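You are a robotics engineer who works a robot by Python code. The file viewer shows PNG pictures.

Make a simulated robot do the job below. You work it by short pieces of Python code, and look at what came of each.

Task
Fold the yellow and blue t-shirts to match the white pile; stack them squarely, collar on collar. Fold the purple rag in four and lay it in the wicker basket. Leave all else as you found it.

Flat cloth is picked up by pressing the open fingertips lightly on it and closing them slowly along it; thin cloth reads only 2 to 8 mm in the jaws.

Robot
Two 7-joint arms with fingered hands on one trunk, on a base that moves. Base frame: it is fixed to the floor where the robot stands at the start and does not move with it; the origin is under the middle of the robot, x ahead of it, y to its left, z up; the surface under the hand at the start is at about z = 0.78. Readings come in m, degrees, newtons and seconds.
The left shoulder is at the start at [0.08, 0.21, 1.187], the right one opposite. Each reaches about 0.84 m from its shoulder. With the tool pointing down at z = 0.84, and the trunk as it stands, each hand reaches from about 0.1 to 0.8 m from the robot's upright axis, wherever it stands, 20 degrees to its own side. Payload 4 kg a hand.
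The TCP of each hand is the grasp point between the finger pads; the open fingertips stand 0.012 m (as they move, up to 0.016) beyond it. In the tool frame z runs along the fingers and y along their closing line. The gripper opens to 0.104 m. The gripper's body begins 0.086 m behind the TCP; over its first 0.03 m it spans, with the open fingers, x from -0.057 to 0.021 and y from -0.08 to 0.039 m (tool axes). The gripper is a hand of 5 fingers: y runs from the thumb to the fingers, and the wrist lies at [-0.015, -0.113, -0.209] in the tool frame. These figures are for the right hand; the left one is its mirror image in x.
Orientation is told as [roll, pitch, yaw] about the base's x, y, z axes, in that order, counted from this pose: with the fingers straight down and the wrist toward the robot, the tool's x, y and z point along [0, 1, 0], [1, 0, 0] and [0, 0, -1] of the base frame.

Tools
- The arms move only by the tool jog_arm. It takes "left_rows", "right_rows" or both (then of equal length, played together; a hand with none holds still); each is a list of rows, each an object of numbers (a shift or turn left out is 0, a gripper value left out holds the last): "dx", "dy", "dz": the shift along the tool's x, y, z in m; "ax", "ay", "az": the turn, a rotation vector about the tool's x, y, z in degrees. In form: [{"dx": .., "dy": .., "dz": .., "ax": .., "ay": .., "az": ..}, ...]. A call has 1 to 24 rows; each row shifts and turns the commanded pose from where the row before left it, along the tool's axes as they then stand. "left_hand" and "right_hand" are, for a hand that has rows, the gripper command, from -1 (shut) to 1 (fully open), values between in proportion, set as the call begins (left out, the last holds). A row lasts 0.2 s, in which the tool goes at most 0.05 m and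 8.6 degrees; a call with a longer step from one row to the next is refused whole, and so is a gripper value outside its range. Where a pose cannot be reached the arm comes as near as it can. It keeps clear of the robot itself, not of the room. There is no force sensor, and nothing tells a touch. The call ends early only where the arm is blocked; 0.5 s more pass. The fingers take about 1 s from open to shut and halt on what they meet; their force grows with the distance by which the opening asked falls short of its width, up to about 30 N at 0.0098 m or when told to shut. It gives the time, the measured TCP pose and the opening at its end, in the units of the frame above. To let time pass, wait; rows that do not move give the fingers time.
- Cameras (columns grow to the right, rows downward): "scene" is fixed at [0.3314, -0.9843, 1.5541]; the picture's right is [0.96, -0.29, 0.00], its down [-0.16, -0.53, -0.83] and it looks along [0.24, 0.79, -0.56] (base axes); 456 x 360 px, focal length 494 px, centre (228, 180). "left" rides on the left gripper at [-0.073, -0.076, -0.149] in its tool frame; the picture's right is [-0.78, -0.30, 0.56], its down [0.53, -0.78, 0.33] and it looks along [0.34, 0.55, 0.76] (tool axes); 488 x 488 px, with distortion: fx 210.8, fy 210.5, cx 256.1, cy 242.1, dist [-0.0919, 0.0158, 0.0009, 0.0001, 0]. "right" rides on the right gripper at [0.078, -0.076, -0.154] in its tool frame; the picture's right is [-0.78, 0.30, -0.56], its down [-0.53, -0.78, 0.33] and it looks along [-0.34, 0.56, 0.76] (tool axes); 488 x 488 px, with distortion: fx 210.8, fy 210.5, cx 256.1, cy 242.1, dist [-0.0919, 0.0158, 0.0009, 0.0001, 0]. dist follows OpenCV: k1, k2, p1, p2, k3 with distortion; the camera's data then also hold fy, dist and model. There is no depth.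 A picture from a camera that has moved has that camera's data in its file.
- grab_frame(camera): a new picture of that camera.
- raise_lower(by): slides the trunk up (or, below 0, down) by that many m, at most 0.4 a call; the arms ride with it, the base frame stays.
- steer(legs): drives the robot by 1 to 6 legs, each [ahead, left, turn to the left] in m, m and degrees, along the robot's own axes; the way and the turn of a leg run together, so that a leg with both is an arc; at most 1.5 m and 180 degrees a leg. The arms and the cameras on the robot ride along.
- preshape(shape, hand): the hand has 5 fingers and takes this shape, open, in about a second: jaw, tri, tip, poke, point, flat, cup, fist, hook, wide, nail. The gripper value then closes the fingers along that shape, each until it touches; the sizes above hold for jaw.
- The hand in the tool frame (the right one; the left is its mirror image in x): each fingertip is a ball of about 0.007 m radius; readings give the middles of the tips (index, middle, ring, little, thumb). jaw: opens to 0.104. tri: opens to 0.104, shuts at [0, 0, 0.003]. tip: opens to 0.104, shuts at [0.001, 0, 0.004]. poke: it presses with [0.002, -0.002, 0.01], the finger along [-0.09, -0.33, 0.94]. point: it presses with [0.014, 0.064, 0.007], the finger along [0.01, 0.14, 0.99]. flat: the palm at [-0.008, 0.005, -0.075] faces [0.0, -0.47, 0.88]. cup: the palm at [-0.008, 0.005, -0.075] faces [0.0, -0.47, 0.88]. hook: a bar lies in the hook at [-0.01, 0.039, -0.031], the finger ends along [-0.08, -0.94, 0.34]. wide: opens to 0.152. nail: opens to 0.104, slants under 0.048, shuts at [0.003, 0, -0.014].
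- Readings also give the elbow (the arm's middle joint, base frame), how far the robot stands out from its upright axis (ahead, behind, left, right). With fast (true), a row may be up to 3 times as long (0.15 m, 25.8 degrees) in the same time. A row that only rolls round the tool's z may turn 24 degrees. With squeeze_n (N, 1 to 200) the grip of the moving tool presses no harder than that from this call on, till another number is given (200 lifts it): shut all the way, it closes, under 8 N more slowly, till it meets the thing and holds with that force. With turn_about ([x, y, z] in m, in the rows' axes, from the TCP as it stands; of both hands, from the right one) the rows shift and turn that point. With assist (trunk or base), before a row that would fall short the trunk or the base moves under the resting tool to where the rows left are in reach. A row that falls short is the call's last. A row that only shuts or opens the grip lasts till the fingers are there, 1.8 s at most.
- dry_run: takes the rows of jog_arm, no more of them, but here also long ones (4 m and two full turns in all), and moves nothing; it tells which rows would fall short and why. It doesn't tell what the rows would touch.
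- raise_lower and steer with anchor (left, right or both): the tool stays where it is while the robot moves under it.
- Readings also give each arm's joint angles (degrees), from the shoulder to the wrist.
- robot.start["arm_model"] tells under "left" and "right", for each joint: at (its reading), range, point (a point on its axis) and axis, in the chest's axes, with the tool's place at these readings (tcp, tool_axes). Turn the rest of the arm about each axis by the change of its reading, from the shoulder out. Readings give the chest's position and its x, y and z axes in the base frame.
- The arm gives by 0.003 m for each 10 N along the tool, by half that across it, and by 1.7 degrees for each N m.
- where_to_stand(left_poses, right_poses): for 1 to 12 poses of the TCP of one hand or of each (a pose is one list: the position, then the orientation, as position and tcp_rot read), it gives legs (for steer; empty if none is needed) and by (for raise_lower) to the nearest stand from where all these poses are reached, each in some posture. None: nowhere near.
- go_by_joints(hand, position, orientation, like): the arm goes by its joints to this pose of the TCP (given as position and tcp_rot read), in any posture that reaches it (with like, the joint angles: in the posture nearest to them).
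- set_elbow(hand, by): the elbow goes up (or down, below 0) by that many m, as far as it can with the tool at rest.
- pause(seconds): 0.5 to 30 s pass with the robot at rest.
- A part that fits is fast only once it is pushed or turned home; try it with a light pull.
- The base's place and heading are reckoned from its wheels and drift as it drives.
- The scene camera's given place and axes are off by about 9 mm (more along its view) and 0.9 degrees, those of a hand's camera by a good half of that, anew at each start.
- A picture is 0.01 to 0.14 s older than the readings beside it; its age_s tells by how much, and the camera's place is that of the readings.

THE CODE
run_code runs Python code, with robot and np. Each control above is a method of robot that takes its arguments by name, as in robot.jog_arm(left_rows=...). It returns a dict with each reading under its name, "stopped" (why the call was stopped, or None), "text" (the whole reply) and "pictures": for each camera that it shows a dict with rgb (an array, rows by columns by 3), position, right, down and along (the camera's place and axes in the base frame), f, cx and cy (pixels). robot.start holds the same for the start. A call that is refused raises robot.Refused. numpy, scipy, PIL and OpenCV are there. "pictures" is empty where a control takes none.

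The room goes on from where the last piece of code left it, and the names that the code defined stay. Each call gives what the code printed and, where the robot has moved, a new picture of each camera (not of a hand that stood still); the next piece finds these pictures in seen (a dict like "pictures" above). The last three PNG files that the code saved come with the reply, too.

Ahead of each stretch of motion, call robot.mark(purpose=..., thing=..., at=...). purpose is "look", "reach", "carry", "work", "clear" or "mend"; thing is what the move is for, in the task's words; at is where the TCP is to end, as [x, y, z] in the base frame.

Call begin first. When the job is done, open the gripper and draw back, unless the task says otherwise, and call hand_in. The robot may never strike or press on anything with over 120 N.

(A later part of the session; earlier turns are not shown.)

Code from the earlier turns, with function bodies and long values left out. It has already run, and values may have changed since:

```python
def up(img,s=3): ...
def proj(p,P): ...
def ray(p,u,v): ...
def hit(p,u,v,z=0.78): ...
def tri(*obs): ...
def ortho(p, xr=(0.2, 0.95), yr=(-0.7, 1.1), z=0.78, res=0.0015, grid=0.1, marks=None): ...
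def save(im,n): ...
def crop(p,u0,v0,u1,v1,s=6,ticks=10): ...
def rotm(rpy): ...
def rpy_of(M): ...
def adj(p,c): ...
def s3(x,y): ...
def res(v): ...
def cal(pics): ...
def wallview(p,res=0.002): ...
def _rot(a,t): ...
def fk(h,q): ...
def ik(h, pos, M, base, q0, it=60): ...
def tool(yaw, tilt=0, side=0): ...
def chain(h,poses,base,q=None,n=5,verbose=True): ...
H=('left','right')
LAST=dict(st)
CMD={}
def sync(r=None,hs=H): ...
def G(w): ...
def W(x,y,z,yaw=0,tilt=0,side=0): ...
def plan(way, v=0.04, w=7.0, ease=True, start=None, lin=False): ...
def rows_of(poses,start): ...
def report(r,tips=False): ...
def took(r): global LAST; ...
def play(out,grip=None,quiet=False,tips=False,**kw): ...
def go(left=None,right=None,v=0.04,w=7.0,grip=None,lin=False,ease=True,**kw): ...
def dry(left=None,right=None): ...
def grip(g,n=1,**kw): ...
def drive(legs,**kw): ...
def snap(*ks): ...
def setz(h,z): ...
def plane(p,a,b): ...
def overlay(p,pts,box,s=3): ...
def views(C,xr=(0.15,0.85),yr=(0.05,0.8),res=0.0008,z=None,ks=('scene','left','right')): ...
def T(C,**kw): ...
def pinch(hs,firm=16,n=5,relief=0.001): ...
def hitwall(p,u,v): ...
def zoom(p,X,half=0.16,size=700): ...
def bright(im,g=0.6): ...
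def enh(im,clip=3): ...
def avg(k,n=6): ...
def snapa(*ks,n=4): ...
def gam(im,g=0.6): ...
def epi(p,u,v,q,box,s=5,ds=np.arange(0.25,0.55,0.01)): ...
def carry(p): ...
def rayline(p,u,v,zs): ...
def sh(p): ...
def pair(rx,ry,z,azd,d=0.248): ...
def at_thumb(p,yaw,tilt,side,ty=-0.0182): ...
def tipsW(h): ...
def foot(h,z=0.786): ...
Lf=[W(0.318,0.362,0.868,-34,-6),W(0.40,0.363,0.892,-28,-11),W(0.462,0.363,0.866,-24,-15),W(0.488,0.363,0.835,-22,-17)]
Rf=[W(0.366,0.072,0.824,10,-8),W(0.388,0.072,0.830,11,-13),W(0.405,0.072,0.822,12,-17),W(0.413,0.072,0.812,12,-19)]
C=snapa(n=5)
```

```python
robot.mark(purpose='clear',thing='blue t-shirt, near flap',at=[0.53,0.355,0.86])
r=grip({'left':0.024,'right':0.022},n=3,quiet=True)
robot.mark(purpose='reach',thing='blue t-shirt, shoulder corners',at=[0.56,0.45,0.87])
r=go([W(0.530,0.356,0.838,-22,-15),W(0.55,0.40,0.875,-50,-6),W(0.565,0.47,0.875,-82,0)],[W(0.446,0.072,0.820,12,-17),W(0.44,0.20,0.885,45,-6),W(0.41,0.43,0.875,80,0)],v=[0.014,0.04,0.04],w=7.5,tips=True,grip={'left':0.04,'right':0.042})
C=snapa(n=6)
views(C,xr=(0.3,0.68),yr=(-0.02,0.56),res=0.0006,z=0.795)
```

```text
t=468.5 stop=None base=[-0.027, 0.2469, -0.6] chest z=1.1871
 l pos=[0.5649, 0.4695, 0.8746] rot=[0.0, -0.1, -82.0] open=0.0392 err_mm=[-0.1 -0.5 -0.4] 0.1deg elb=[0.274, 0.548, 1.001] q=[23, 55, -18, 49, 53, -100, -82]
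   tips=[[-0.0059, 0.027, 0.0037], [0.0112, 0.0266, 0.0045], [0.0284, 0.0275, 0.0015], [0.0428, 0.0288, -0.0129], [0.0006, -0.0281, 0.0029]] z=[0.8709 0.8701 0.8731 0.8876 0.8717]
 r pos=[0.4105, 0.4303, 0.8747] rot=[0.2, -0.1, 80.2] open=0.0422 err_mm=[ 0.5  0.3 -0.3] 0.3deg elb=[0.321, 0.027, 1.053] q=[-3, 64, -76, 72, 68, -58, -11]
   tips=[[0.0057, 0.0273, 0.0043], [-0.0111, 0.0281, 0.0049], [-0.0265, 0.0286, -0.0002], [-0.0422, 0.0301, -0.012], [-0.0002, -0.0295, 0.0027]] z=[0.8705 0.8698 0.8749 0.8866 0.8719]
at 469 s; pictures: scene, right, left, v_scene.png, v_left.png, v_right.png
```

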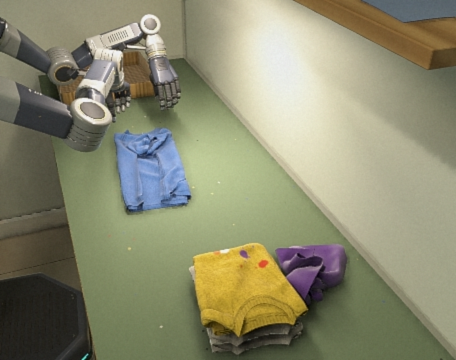

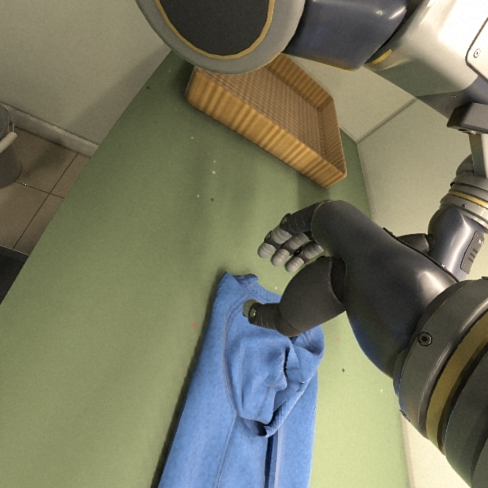

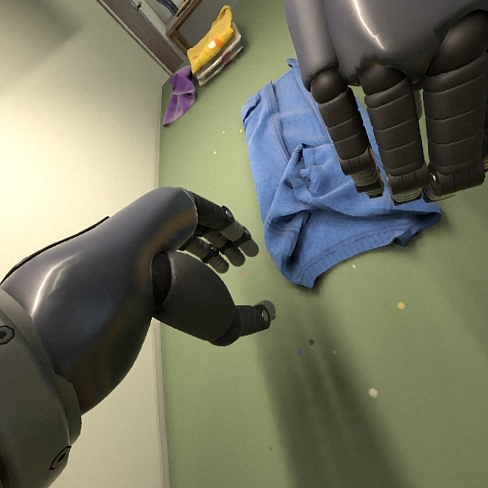

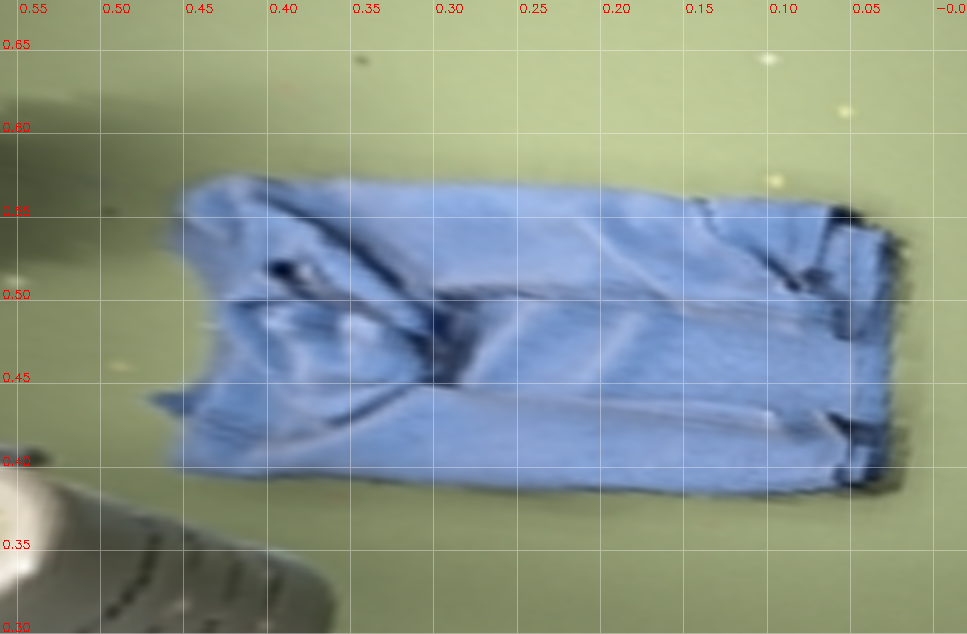

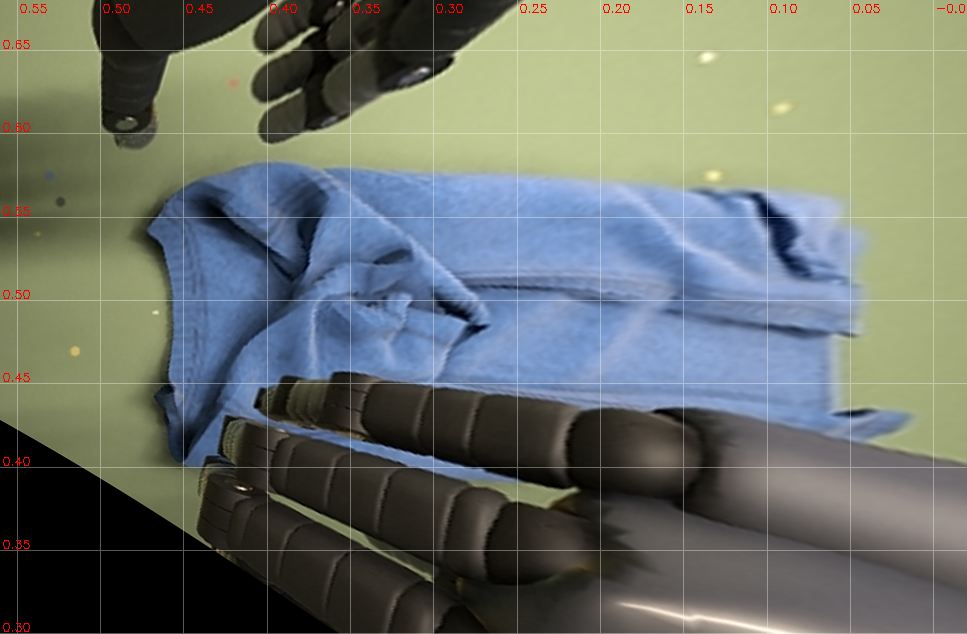

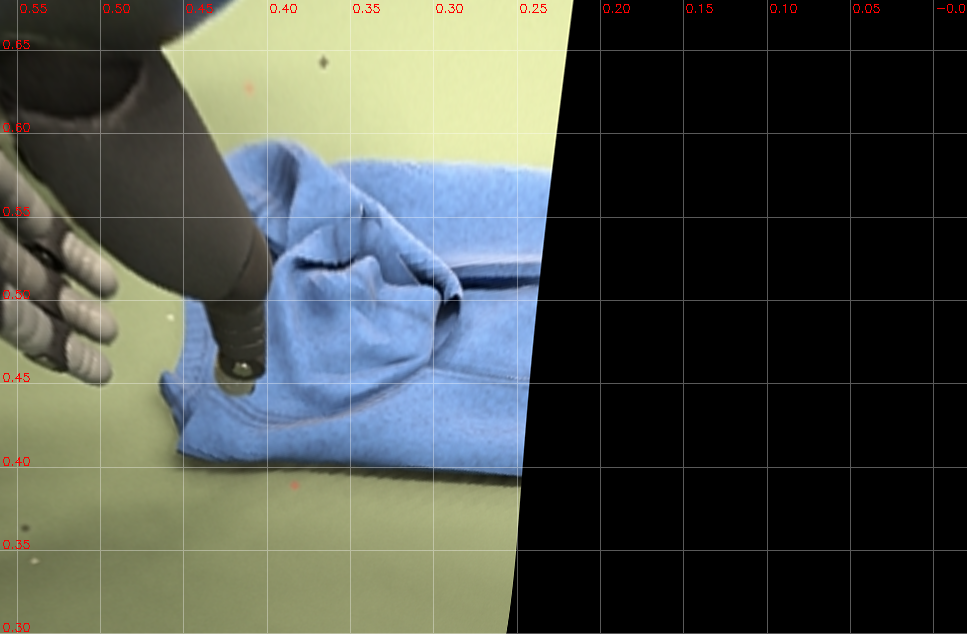

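```python
r=go([W(0.556,0.454,0.83,-86,1),W(0.555,0.452,0.7925,-87,2)],[W(0.415,0.446,0.83,86,0),W(0.416,0.447,0.7925,88,-1)],v=[0.025,0.013],w=7,tips=True,grip={'left':0.042,'right':0.042})
r=play({h:[CMD[h]]*8 for h in H},{'left':0,'right':0},squeeze_n=7.5,tips=True)
robot.mark(purpose='work',thing='blue t-shirt, fold the collar half over',at=[0.41,0.03,0.817])
r=go([W(0.555,0.446,0.83,-86,-2)],[W(0.416,0.441,0.83,87,3)],v=0.014,tips=True,squeeze_n=12)
C=snapa(n=3)
save(bright(crop(C['scene'],80,80,230,220,6)),'s.png'); save(bright(crop(C['right'],170,200,400,450,3)),'r.png'); save(bright(crop(C['left'],200,130,488,350,3)),'l.png')
```

```text
t=470.2 stop=None base=[-0.027, 0.2469, -0.6] chest z=1.1877
 l pos=[0.5548, 0.4521, 0.794] rot=[0.0, -2.1, -87.2] open=0.0414 err_mm=[-0.2  0.1  1.5] 0.2deg elb=[0.264, 0.536, 0.984] q=[21, 51, -19, 40, 53, -93, -94]
   tips=[[-0.0053, 0.0279, 0.0044], [0.0112, 0.0266, 0.0045], [0.0278, 0.0296, 0.0017], [0.0431, 0.0307, -0.0128], [-0.0003, -0.0293, 0.0029]] z=[0.7906 0.7905 0.7934 0.8079 0.79  ]
 r pos=[0.4164, 0.4469, 0.7932] rot=[0.0, 0.8, 88.0] open=0.0425 err_mm=[ 0.4 -0.1  0.7] 0.2deg elb=[0.306, 0.06, 1.03] q=[-11, 59, -76, 55, 75, -51, -32]
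   tips=[[0.0057, 0.0273, 0.0043], [-0.0111, 0.0281, 0.0049], [-0.0265, 0.0286, -0.0002], [-0.0422, 0.0301, -0.012], [-0.0002, -0.0295, 0.0027]] z=[0.7885 0.7879 0.793  0.8048 0.7909]
t=472.5 stop=None base=[-0.027, 0.247, -0.6] chest z=1.1875
 l pos=[0.555, 0.4518, 0.7942] rot=[-0.1, -2.1, -87.2] open=0.0 err_mm=[ 0.  -0.2  1.7] 0.2deg elb=[0.264, 0.536, 0.985] q=[21, 51, -19, 40, 53, -93, -94]
   tips=[[-0.0056, 0.005, 0.0047], [0.0109, 0.0164, 0.0034], [0.0282, 0.002, 0.0001], [0.0434, 0.0036, -0.0118], [0.0008, -0.0071, 0.0042]] z=[0.7897 0.7914 0.7941 0.806  0.7897]
 r pos=[0.4171, 0.4469, 0.7936] rot=[0.0, 1.0, 88.0] open=0.0022 err_mm=[ 1.1 -0.1  1.1] 0.0deg elb=[0.307, 0.061, 1.031] q=[-11, 59, -76, 55, 75, -51, -32]
   tips=[[0.0059, -0.0032, 0.0012], [-0.0106, 0.0022, 0.0027], [-0.0283, 0.0, -0.0001], [-0.0418, 0.0023, -0.0133], [-0.0002, -0.018, 0.0036]] z=[0.7925 0.7909 0.7937 0.8069 0.7903]
t=474.7 stop=None base=[-0.027, 0.2469, -0.6] chest z=1.1875
 l pos=[0.5546, 0.4452, 0.8301] rot=[0.0, 2.3, -86.3] open=0.0 err_mm=[-0.4 -0.8  0.1] 0.4deg elb=[0.266, 0.534, 0.985] q=[20, 51, -20, 49, 50, -97, -86]
   tips=[[-0.0061, 0.0047, 0.0051], [0.0117, 0.0119, 0.002], [0.0282, 0.002, 0.0001], [0.0434, 0.0036, -0.0118], [0.0023, -0.0064, 0.0031]] z=[0.8248 0.8276 0.8299 0.8417 0.8273]
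 r pos=[0.4165, 0.4405, 0.8293] rot=[0.1, -2.7, 87.3] open=0.0 err_mm=[ 0.5 -0.5 -0.7] 0.4deg elb=[0.308, 0.038, 1.03] q=[-6, 59, -74, 63, 74, -53, -29]
   tips=[[0.005, 0.0013, 0.0028], [-0.011, -0.0011, 0.0038], [-0.0283, 0.0, -0.0001], [-0.0418, 0.0023, -0.0133], [-0.0002, -0.0137, 0.002]] z=[0.8266 0.8254 0.8294 0.8426 0.8267]
at 475 s; pictures: scene, right, left, s.png, r.png, l.png
```

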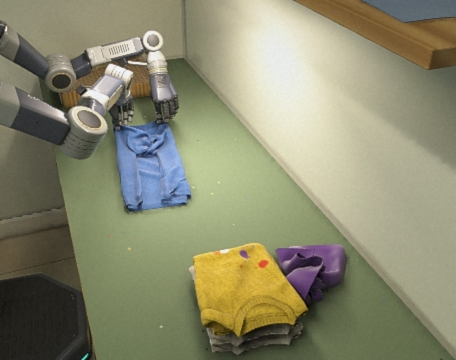

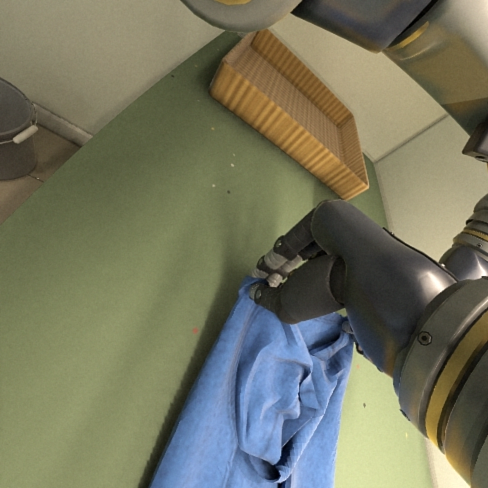

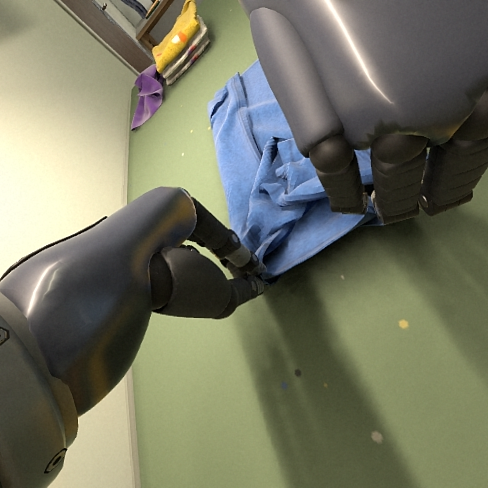

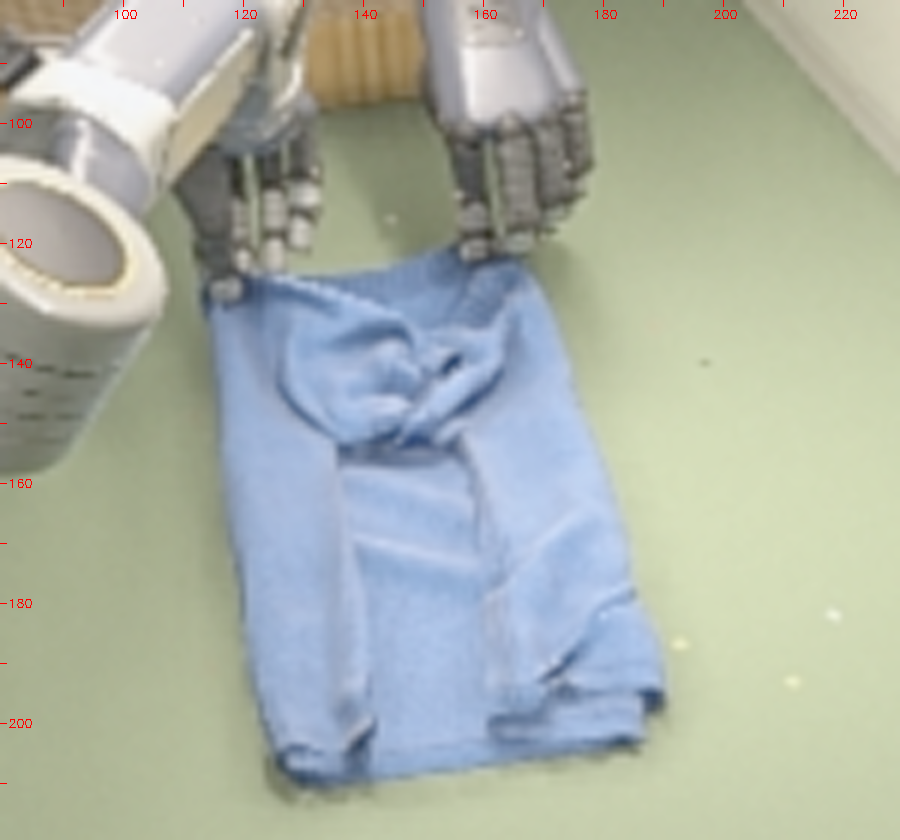

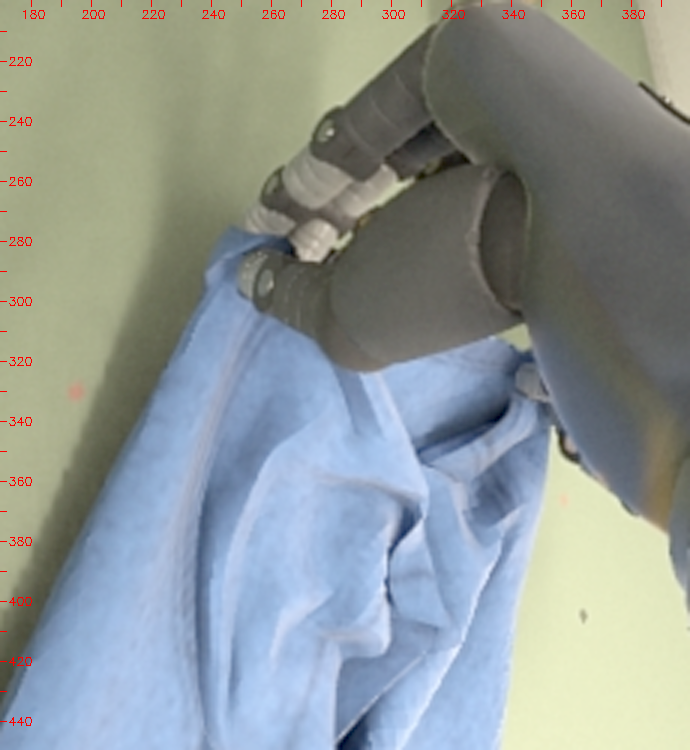

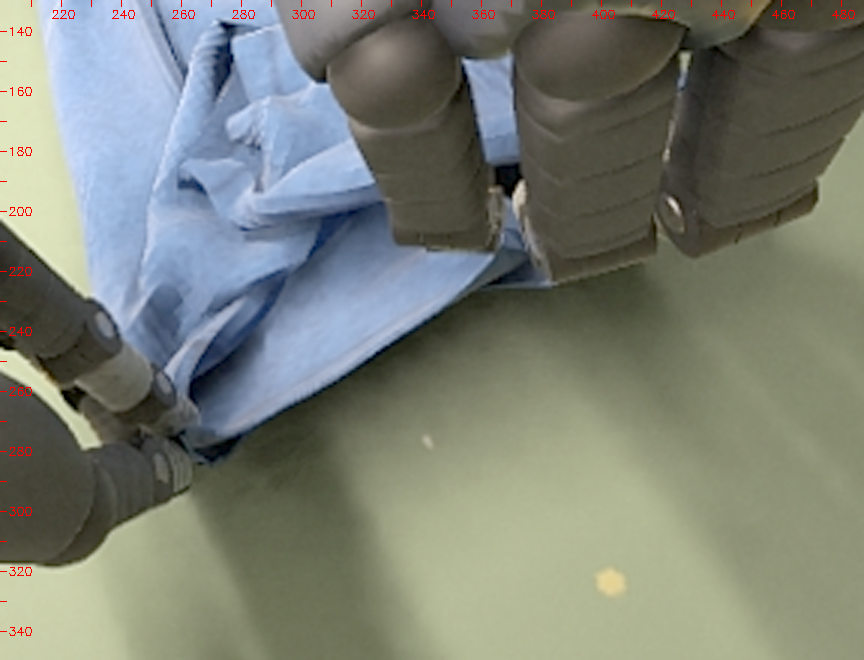

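```python
r=go([W(0.554,0.40,0.878,-84,-7),W(0.552,0.325,0.912,-81,-12)],[W(0.415,0.395,0.878,86,9),W(0.413,0.32,0.912,85,15)],v=0.028,w=6,quiet=True)
r=drive([[0.0,-0.165,0]])
b4=tuple(LAST['robot x, y, heading'])+(1.187,)
Lf=[(0.546,0.095,0.885,-78,-20),(0.543,0.055,0.845,-76,-25)]; Rf=[(0.407,0.095,0.885,85,24),(0.404,0.056,0.845,85,29)]
dry([W(*p) for p in Lf+[(0.542,0.03,0.82,-75,-27)]],[W(*p) for p in Rf+[(0.403,0.03,0.82,85,32)]])
r=go([W(*p) for p in Lf],[W(*p) for p in Rf],v=0.024,w=6,tips=True)
C=snapa(n=5)
save(bright(crop(C['scene'],70,110,250,240,5)),'s.png')
save(ortho(C['left'],xr=(0.3,0.65),yr=(-0.05,0.32),z=0.80,res=0.0005,grid=0.05),'l.png'); save(ortho(C['right'],xr=(0.3,0.65),yr=(-0.05,0.32),z=0.80,res=0.0005,grid=0.05),'r.png')
```

```text
t=478.5 stop=None base=[-0.0313, 0.0774, -0.9] chest z=1.1881
 l pos=[0.5494, 0.1506, 0.9123] rot=[0.2, 12.5, -81.2] open=0.0 err_mm=[0. 0. 0.] 0.0deg elb=[0.296, 0.317, 1.011] q=[6, 57, -25, 60, 45, -100, -57]
 r pos=[0.4117, 0.1468, 0.9122] rot=[0.0, -15.3, 85.0] open=0.0 err_mm=[0. 0. 0.] 0.0deg elb=[0.252, -0.255, 1.003] q=[25, 53, -73, 91, 80, -59, -36]
every row is in reach
left fingertips at the last pose, as now bent (base frame): [[0.538, 0.03, 0.813], [0.555, 0.028, 0.813], [0.57, 0.039, 0.819], [0.586, 0.036, 0.829], [0.543, 0.04, 0.82]]
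right fingertips at the last pose, as now bent (base frame): [[0.398, 0.037, 0.818], [0.414, 0.034, 0.816], [0.431, 0.031, 0.82], [0.444, 0.025, 0.832], [0.403, 0.024, 0.812]]
t=481.1 stop=None base=[-0.0313, 0.0778, -0.9] chest z=1.1881
 l pos=[0.5433, 0.0582, 0.8446] rot=[-0.2, 24.8, -76.1] open=0.0 err_mm=[ 0.3  3.2 -0.4] 0.3deg elb=[0.307, 0.243, 1.029] q=[-11, 61, -31, 41, 36, -88, -43]
   tips=[[-0.0061, 0.0047, 0.0051], [0.0117, 0.0119, 0.002], [0.0282, 0.002, 0.0001], [0.0434, 0.0036, -0.0118], [0.0029, -0.0052, 0.0035]] z=[0.838  0.8378 0.8436 0.8537 0.8436]
 r pos=[0.4036, 0.0594, 0.8449] rot=[0.0, -28.8, 85.0] open=0.0 err_mm=[-0.4  3.4 -0.1] 0.2deg elb=[0.131, -0.272, 0.935] q=[52, 33, -77, 87, 93, -66, -73]
   tips=[[0.005, 0.0013, 0.0028], [-0.011, -0.0011, 0.0038], [-0.0283, 0.0, -0.0001], [-0.0418, 0.0023, -0.0133], [-0.0002, -0.0132, 0.0015]] z=[0.8431 0.841  0.845  0.8577 0.8372]
at 481 s; pictures: scene, right, left, s.png, l.png, r.png
```

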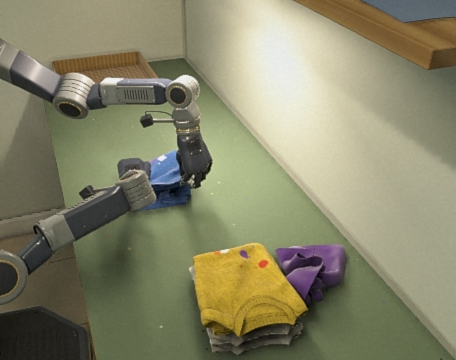

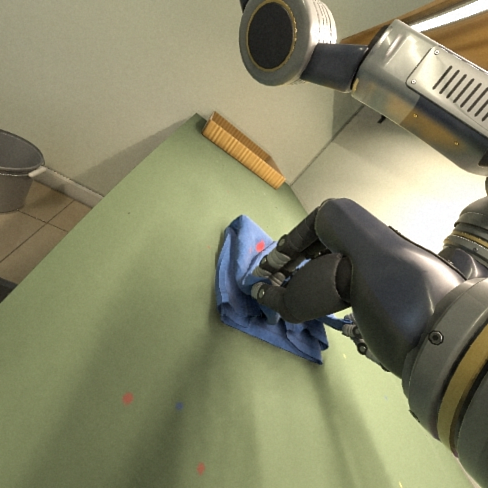

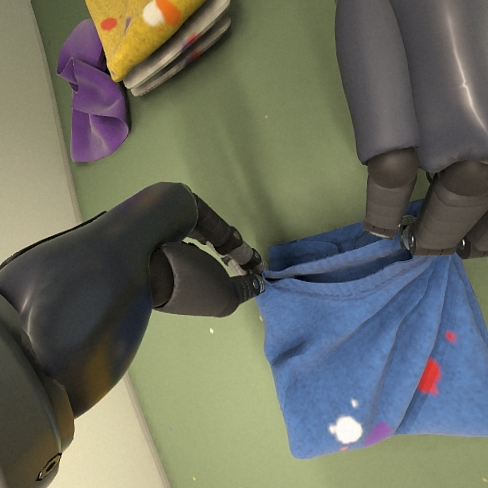

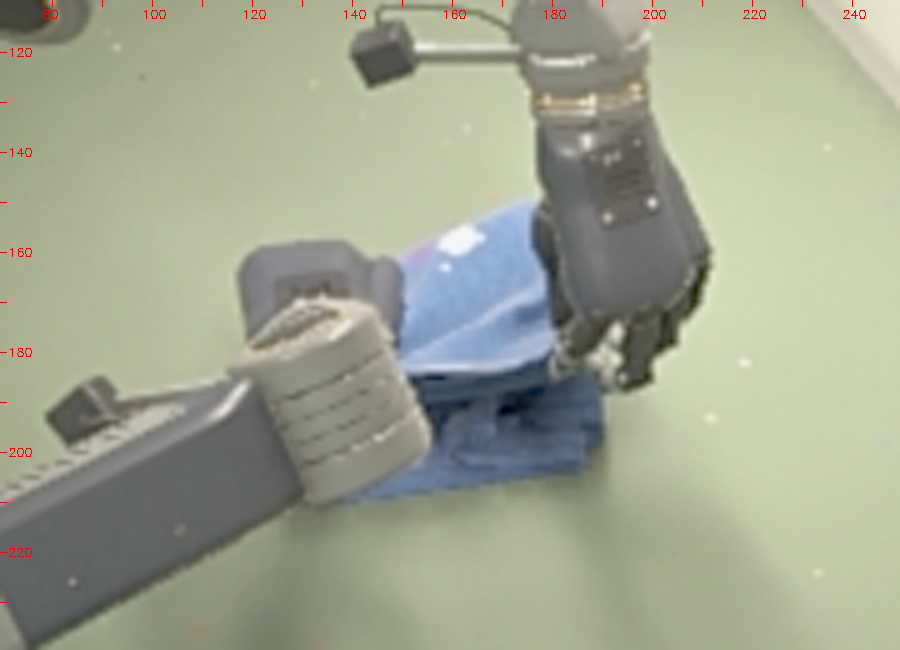

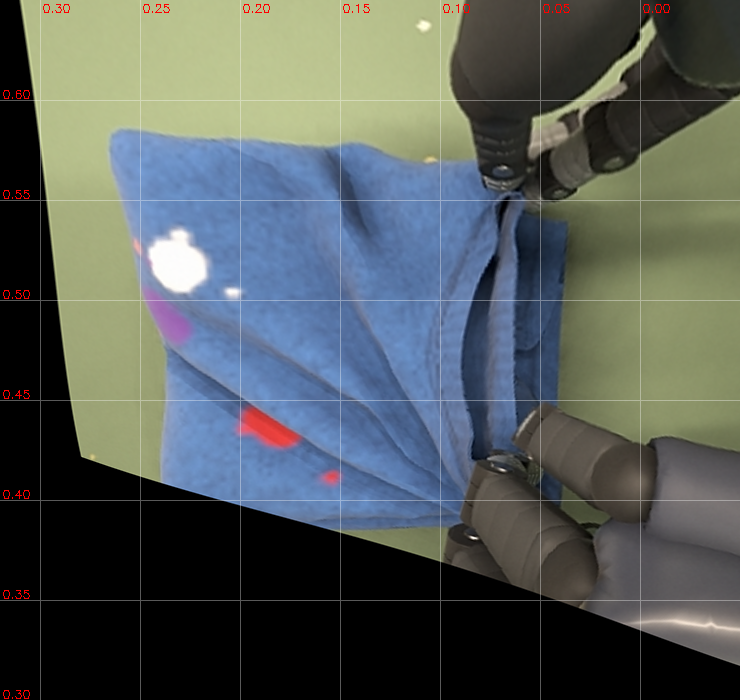

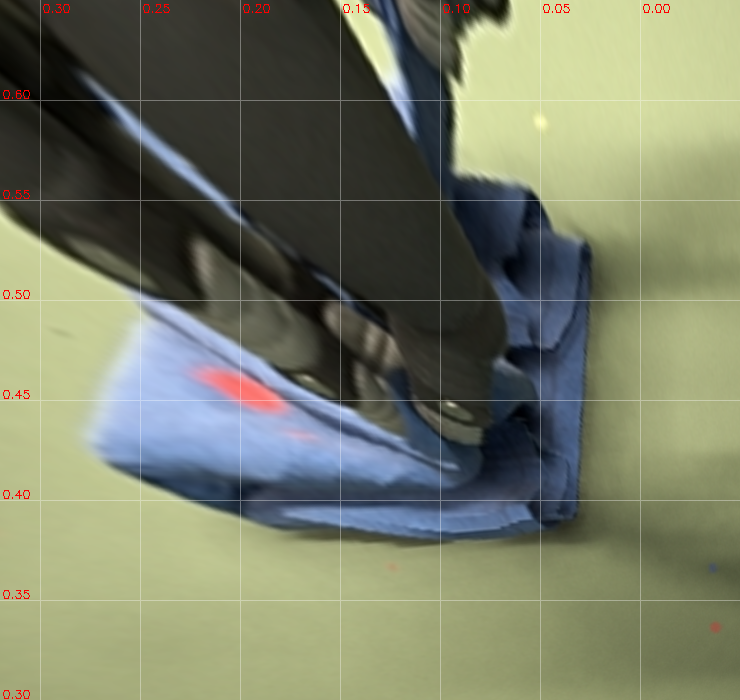

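```python
r=go([W(0.545,0.036,0.833,-75,-26),W(0.545,0.020,0.821,-75,-27)],[W(0.401,0.051,0.833,85,31),W(0.400,0.045,0.821,85,32)],v=0.01,w=6,tips=True)
C=snapa(n=5)
save(bright(crop(C['scene'],70,110,250,240,5)),'s.png')
save(ortho(C['left'],xr=(0.3,0.65),yr=(-0.05,0.32),z=0.81,res=0.0005,grid=0.05),'l.png'); save(ortho(C['right'],xr=(0.3,0.65),yr=(-0.05,0.32),z=0.80,res=0.0005,grid=0.05),'r.png')
```

```text
t=483.3 stop=None base=[-0.0313, 0.0778, -0.9] chest z=1.1881
 l pos=[0.5453, 0.0239, 0.8205] rot=[0.1, 26.7, -74.9] open=0.0 err_mm=[ 0.3  3.9 -0.5] 0.3deg elb=[0.309, 0.209, 1.047] q=[-18, 65, -32, 28, 35, -81, -42]
   tips=[[-0.0061, 0.0047, 0.0051], [0.0117, 0.0119, 0.002], [0.0282, 0.002, 0.0001], [0.0434, 0.0036, -0.0118], [0.0029, -0.0052, 0.0035]] z=[0.8138 0.8134 0.8196 0.8295 0.8197]
 r pos=[0.4003, 0.0489, 0.8208] rot=[-0.1, -31.9, 85.0] open=0.0 err_mm=[ 0.3  3.9 -0.2] 0.1deg elb=[0.112, -0.261, 0.924] q=[55, 29, -76, 82, 96, -68, -82]
   tips=[[0.005, 0.0013, 0.0028], [-0.011, -0.0011, 0.0038], [-0.0259, -0.0003, 0.0002], [-0.0418, 0.0023, -0.0133], [-0.0002, -0.0132, 0.0015]] z=[0.8191 0.817  0.8205 0.8334 0.8126]
at 483 s; pictures: scene, right, left, s.png, l.png, r.png
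```

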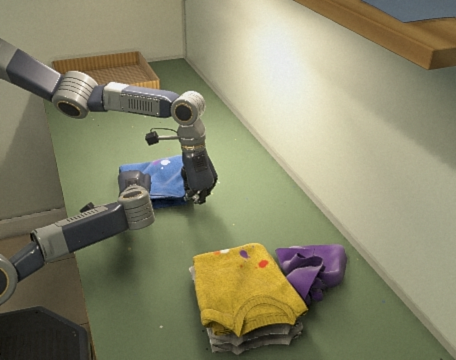

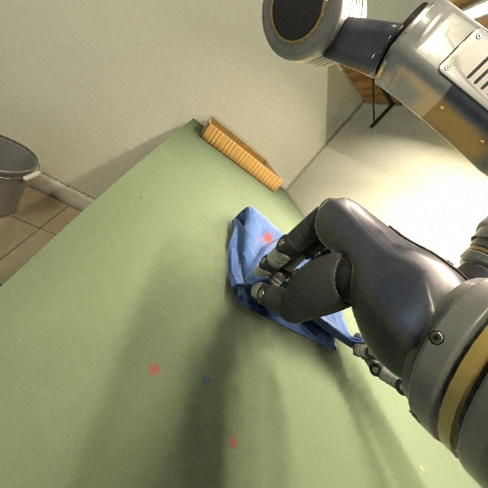

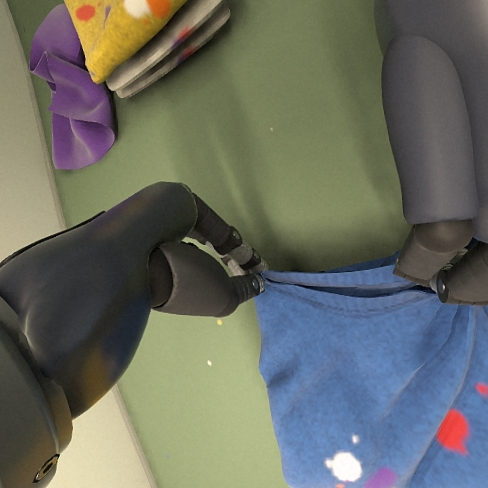

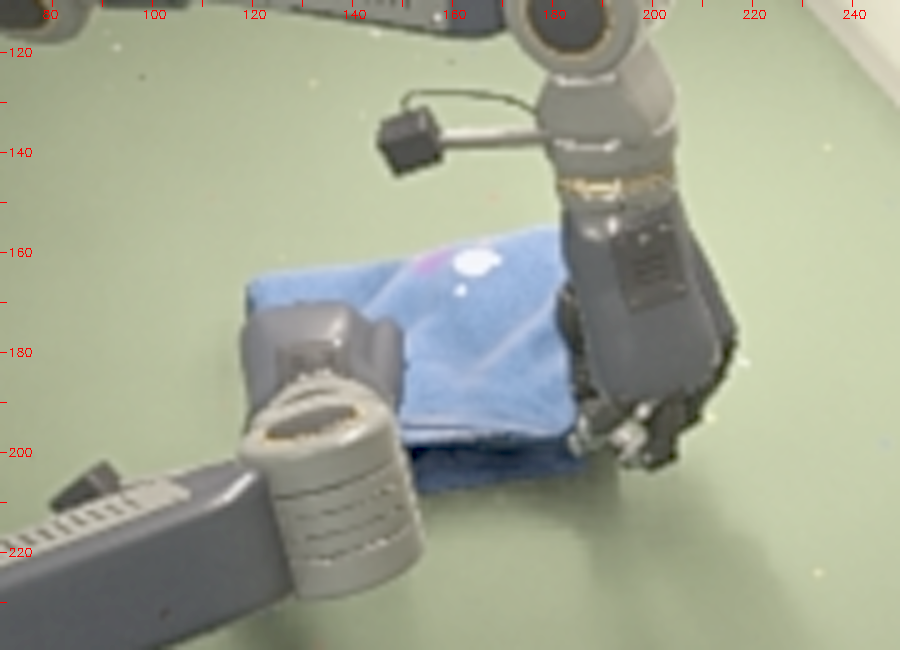

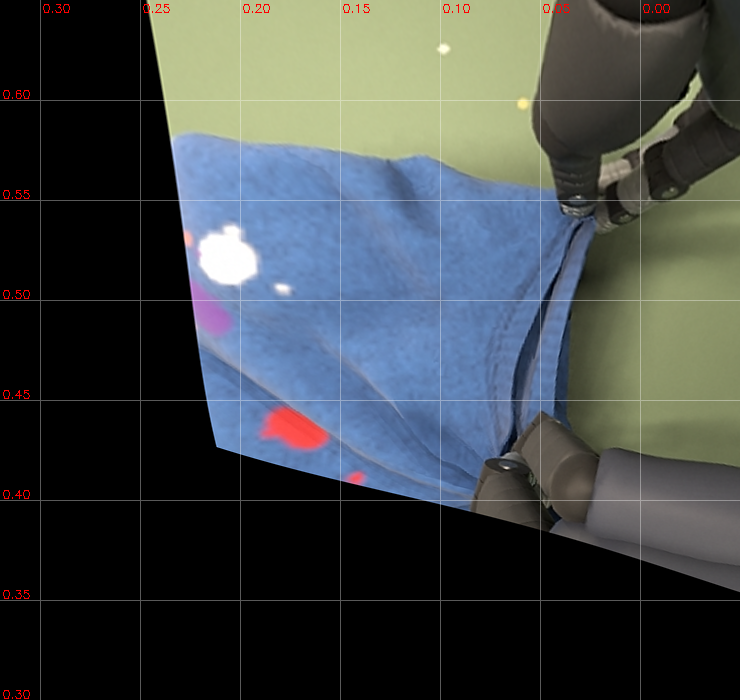

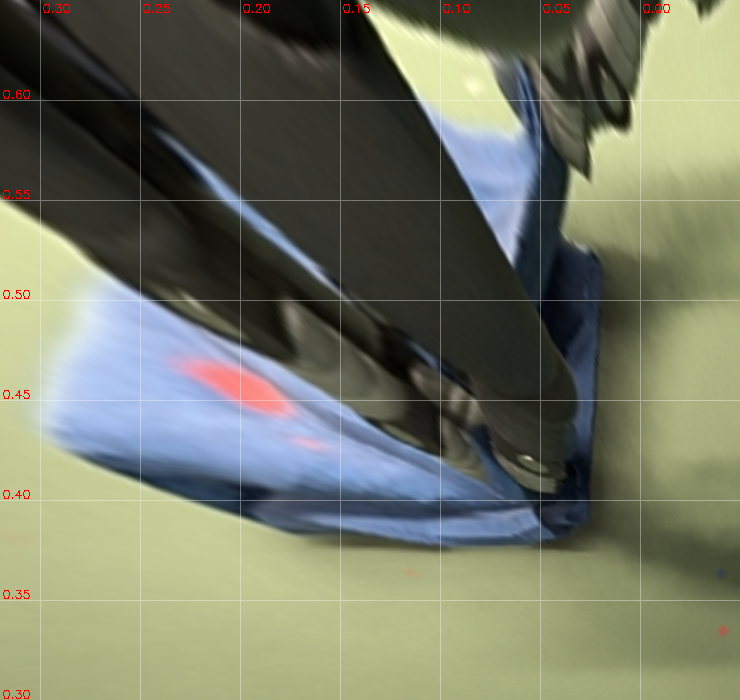

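```python
r=go([W(0.546,0.017,0.814,-75,-24)],[W(0.399,0.034,0.815,85,26)],v=0.008,w=4,quiet=True)
robot.mark(purpose='clear',thing='blue t-shirt, shoulders',at=[0.40,-0.01,0.85])
r=grip({'left':0.02,'right':0.02},n=3,quiet=True)
r=go([W(0.547,-0.008,0.811,-75,-14),W(0.547,-0.025,0.83,-74,-8)],[W(0.398,0.004,0.811,85,10),W(0.398,-0.018,0.828,84,4)],v=0.012,w=6,quiet=True)
robot.mark(purpose='reach',thing='blue t-shirt, folded edge',at=[0.42,0.22,0.86])
r=go([W(0.548,0.01,0.885,-72,0),W(0.55,0.13,0.91,-74,2),W(0.545,0.235,0.885,-82,4)],[W(0.40,0.01,0.885,80,0),W(0.41,0.11,0.91,82,-2),W(0.42,0.20,0.885,86,-4)],v=0.035,w=7,tips=True,grip={'left':0.034,'right':0.034})
C=snapa(n=6)
views(C,xr=(0.3,0.65),yr=(-0.06,0.32),res=0.0005,z=0.805)
```

```text
t=490.5 stop=None base=[-0.0313, 0.0778, -0.9] chest z=1.1871
 l pos=[0.5452, 0.2391, 0.884] rot=[-0.1, -4.3, -82.0] open=0.0329 err_mm=[ 0.2  4.1 -1. ] 0.3deg elb=[0.259, 0.36, 0.9779] q=[19, 50, -17, 60, 55, -100, -74]
   tips=[[-0.0064, 0.0238, 0.0037], [0.012, 0.0238, 0.0036], [0.0271, 0.025, -0.0005], [0.0422, 0.026, -0.0126], [-0.0005, -0.0249, 0.0043]] z=[0.8821 0.8822 0.8863 0.8984 0.8778]
 r pos=[0.42, 0.203, 0.8846] rot=[0.2, 4.2, 85.8] open=0.0337 err_mm=[ 0.   3.  -0.4] 0.4deg elb=[0.313, -0.17, 1.048] q=[3, 64, -72, 75, 72, -68, -23]
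   tips=[[0.0056, 0.0242, 0.0037], [-0.0118, 0.0243, 0.0039], [-0.0267, 0.0254, 0.0003], [-0.0428, 0.027, -0.0124], [-0.0003, -0.0252, 0.0031]] z=[0.8792 0.8789 0.8823 0.8948 0.8834]
at 491 s; pictures: scene, right, left, v_scene.png, v_left.png, v_right.png
```

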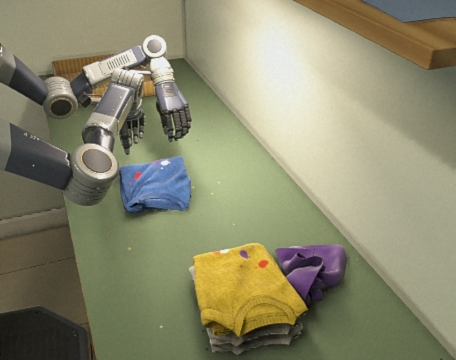

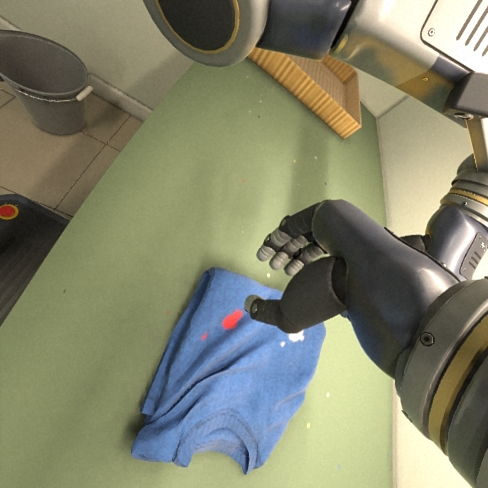

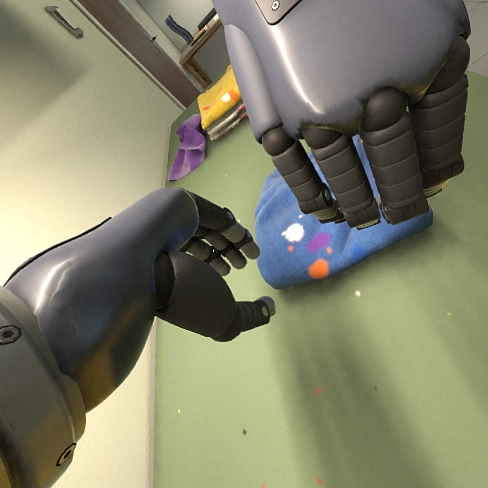

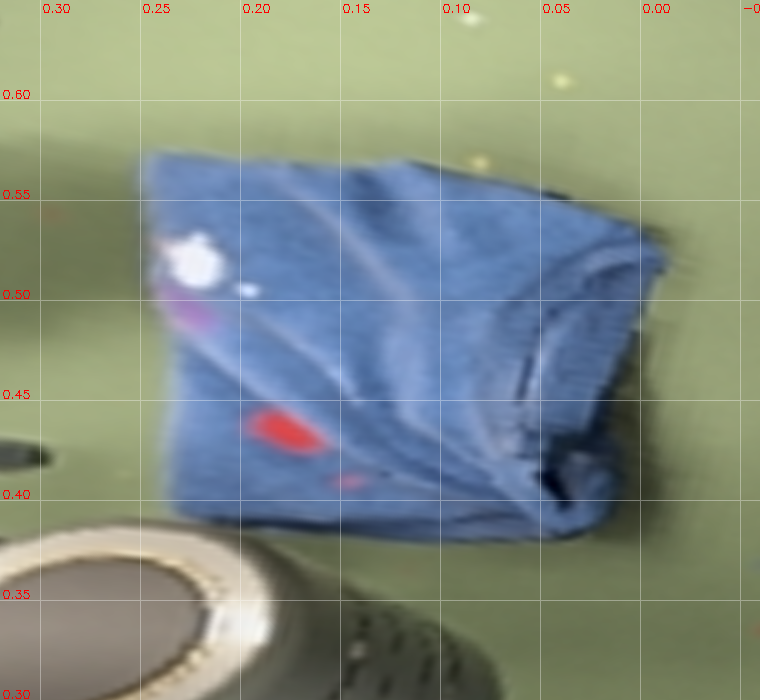

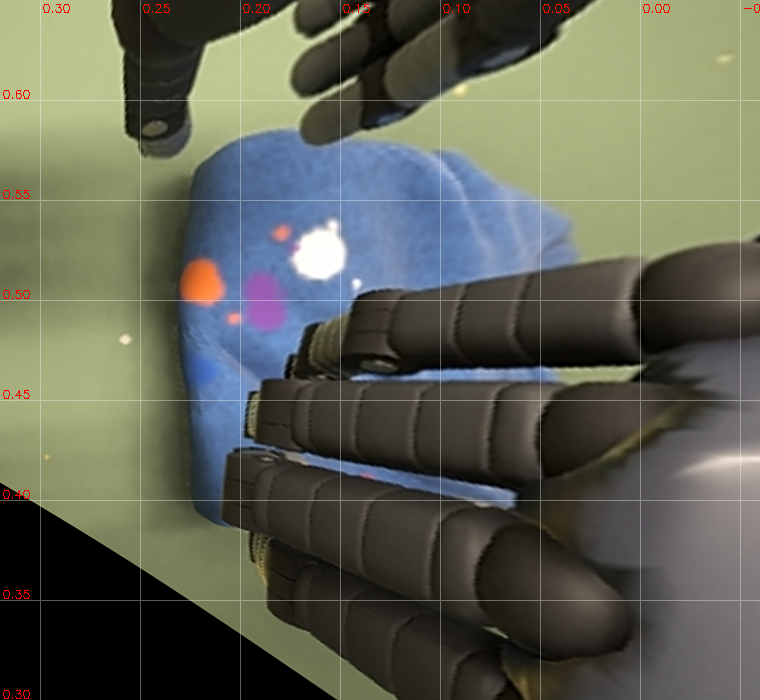

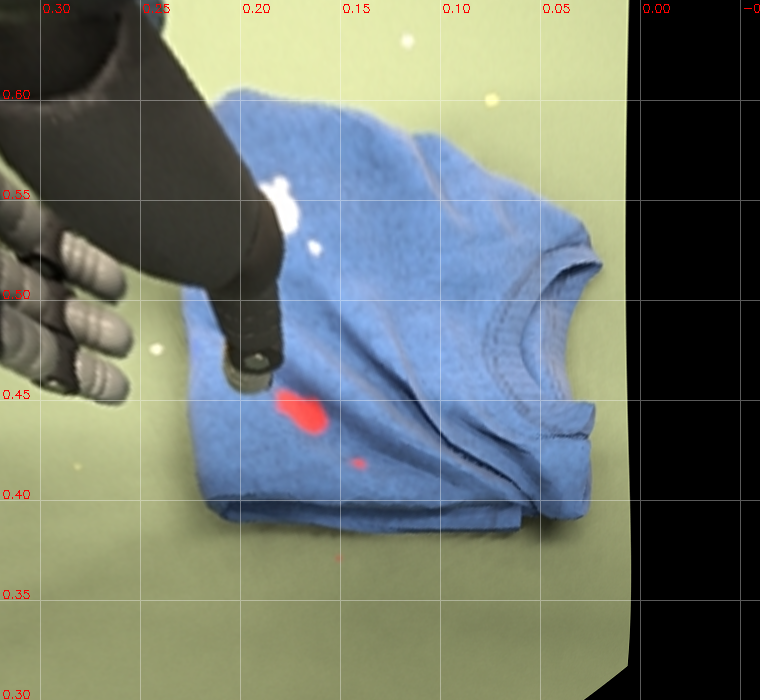

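```python
save(enh(bright(crop(C['right'],115,255,340,488,4)),1.5),'r.png'); save(enh(bright(crop(C['scene'],110,145,200,222,10)),1.5),'s.png'); save(enh(bright(crop(C['left'],240,160,445,300,5)),1.5),'l.png')
print('white',T(C,l=(293,232),s=(164,163),r=(296,337)))
print('red',T(C,r=(233,319),s=(137,176)))
print('far tip',T(C,r=(247,473),s=(180,209)))
print('near corner',T(C,r=(212,268),l=(431,212)))
```

```text
white (array([0.5149, 0.1753, 0.8338]), [0.0038, 0.0051, 0.0061])
red (array([0.4369, 0.1672, 0.8112]), [0.0053, 0.0053])
far tip (array([0.523 , 0.0144, 0.7929]), [0.0053, 0.0053])
near corner (array([0.3933, 0.2138, 0.8136]), [0.0022, 0.0022])
at 491 s; pictures: r.png, s.png, l.png
```

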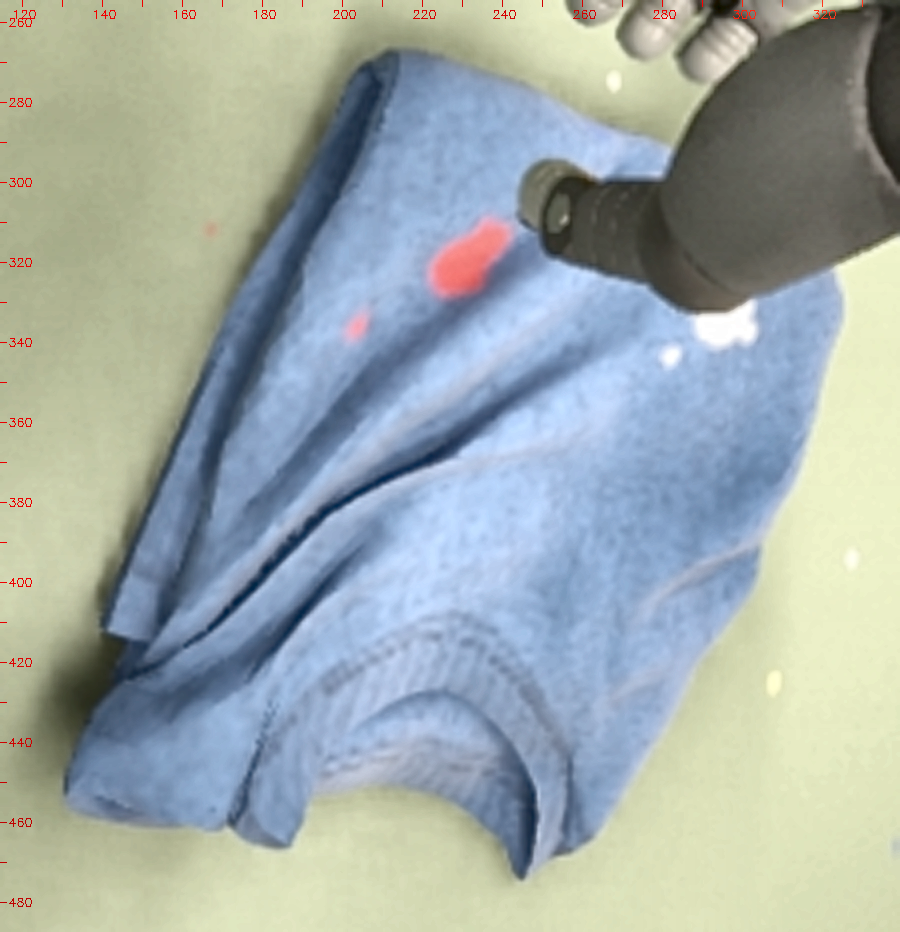

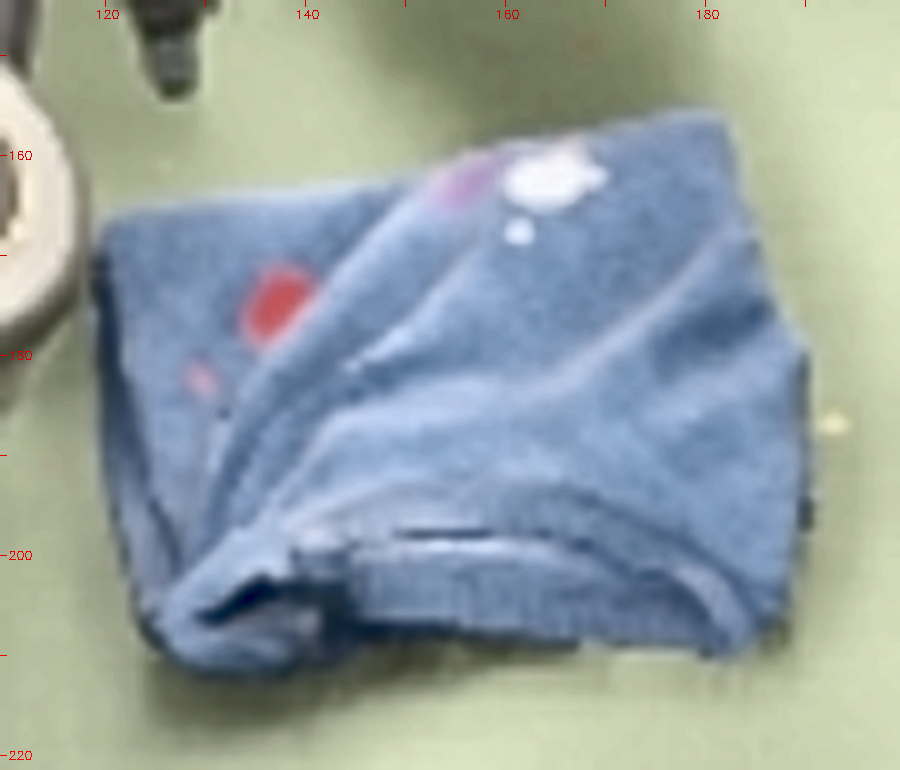

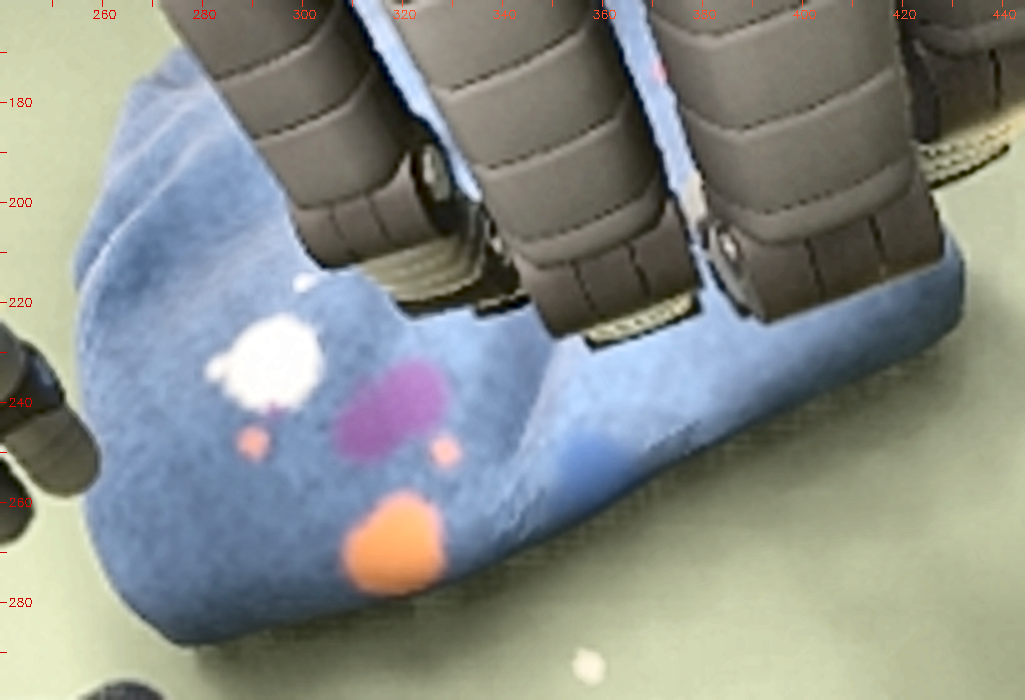

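```python
r=go([W(0.541,0.228,0.84,-84,6),W(0.540,0.226,0.7945,-85,5)],[W(0.422,0.214,0.84,89,-6),W(0.422,0.216,0.7945,91,-5)],v=[0.02,0.012],w=6,tips=True,grip={'left':0.036,'right':0.034})
C=snapa('left','right',n=2); save(bright(crop(C['right'],170,200,400,450,3)),'r0.png'); save(bright(crop(C['left'],200,150,450,350,3)),'l0.png')
```

```text
t=492.6 stop=None base=[-0.0313, 0.0778, -0.9] chest z=1.1888
 l pos=[0.5404, 0.229, 0.7971] rot=[0.2, -5.8, -84.8] open=0.0359 err_mm=[0.4 3.  2.6] 0.9deg elb=[0.242, 0.35, 0.961] q=[18, 44, -18, 50, 55, -90, -87]
   tips=[[-0.0059, 0.0255, 0.004], [0.0117, 0.0246, 0.003], [0.0268, 0.0261, -0.0001], [0.0429, 0.0267, -0.0125], [-0.0005, -0.0249, 0.0043]] z=[0.7957 0.7966 0.7999 0.8124 0.7903]
 r pos=[0.4216, 0.2189, 0.7954] rot=[0.1, 5.5, 91.1] open=0.034 err_mm=[-0.4  2.9  0.9] 0.5deg elb=[0.299, -0.142, 1.022] q=[-3, 57, -74, 61, 72, -60, -37]
   tips=[[0.0056, 0.0242, 0.0037], [-0.0118, 0.0243, 0.0039], [-0.0267, 0.0254, 0.0003], [-0.0428, 0.027, -0.0124], [-0.0003, -0.0252, 0.0031]] z=[0.7894 0.7892 0.7926 0.8051 0.7947]
at 493 s; pictures: scene, right, left, r0.png, l0.png
```

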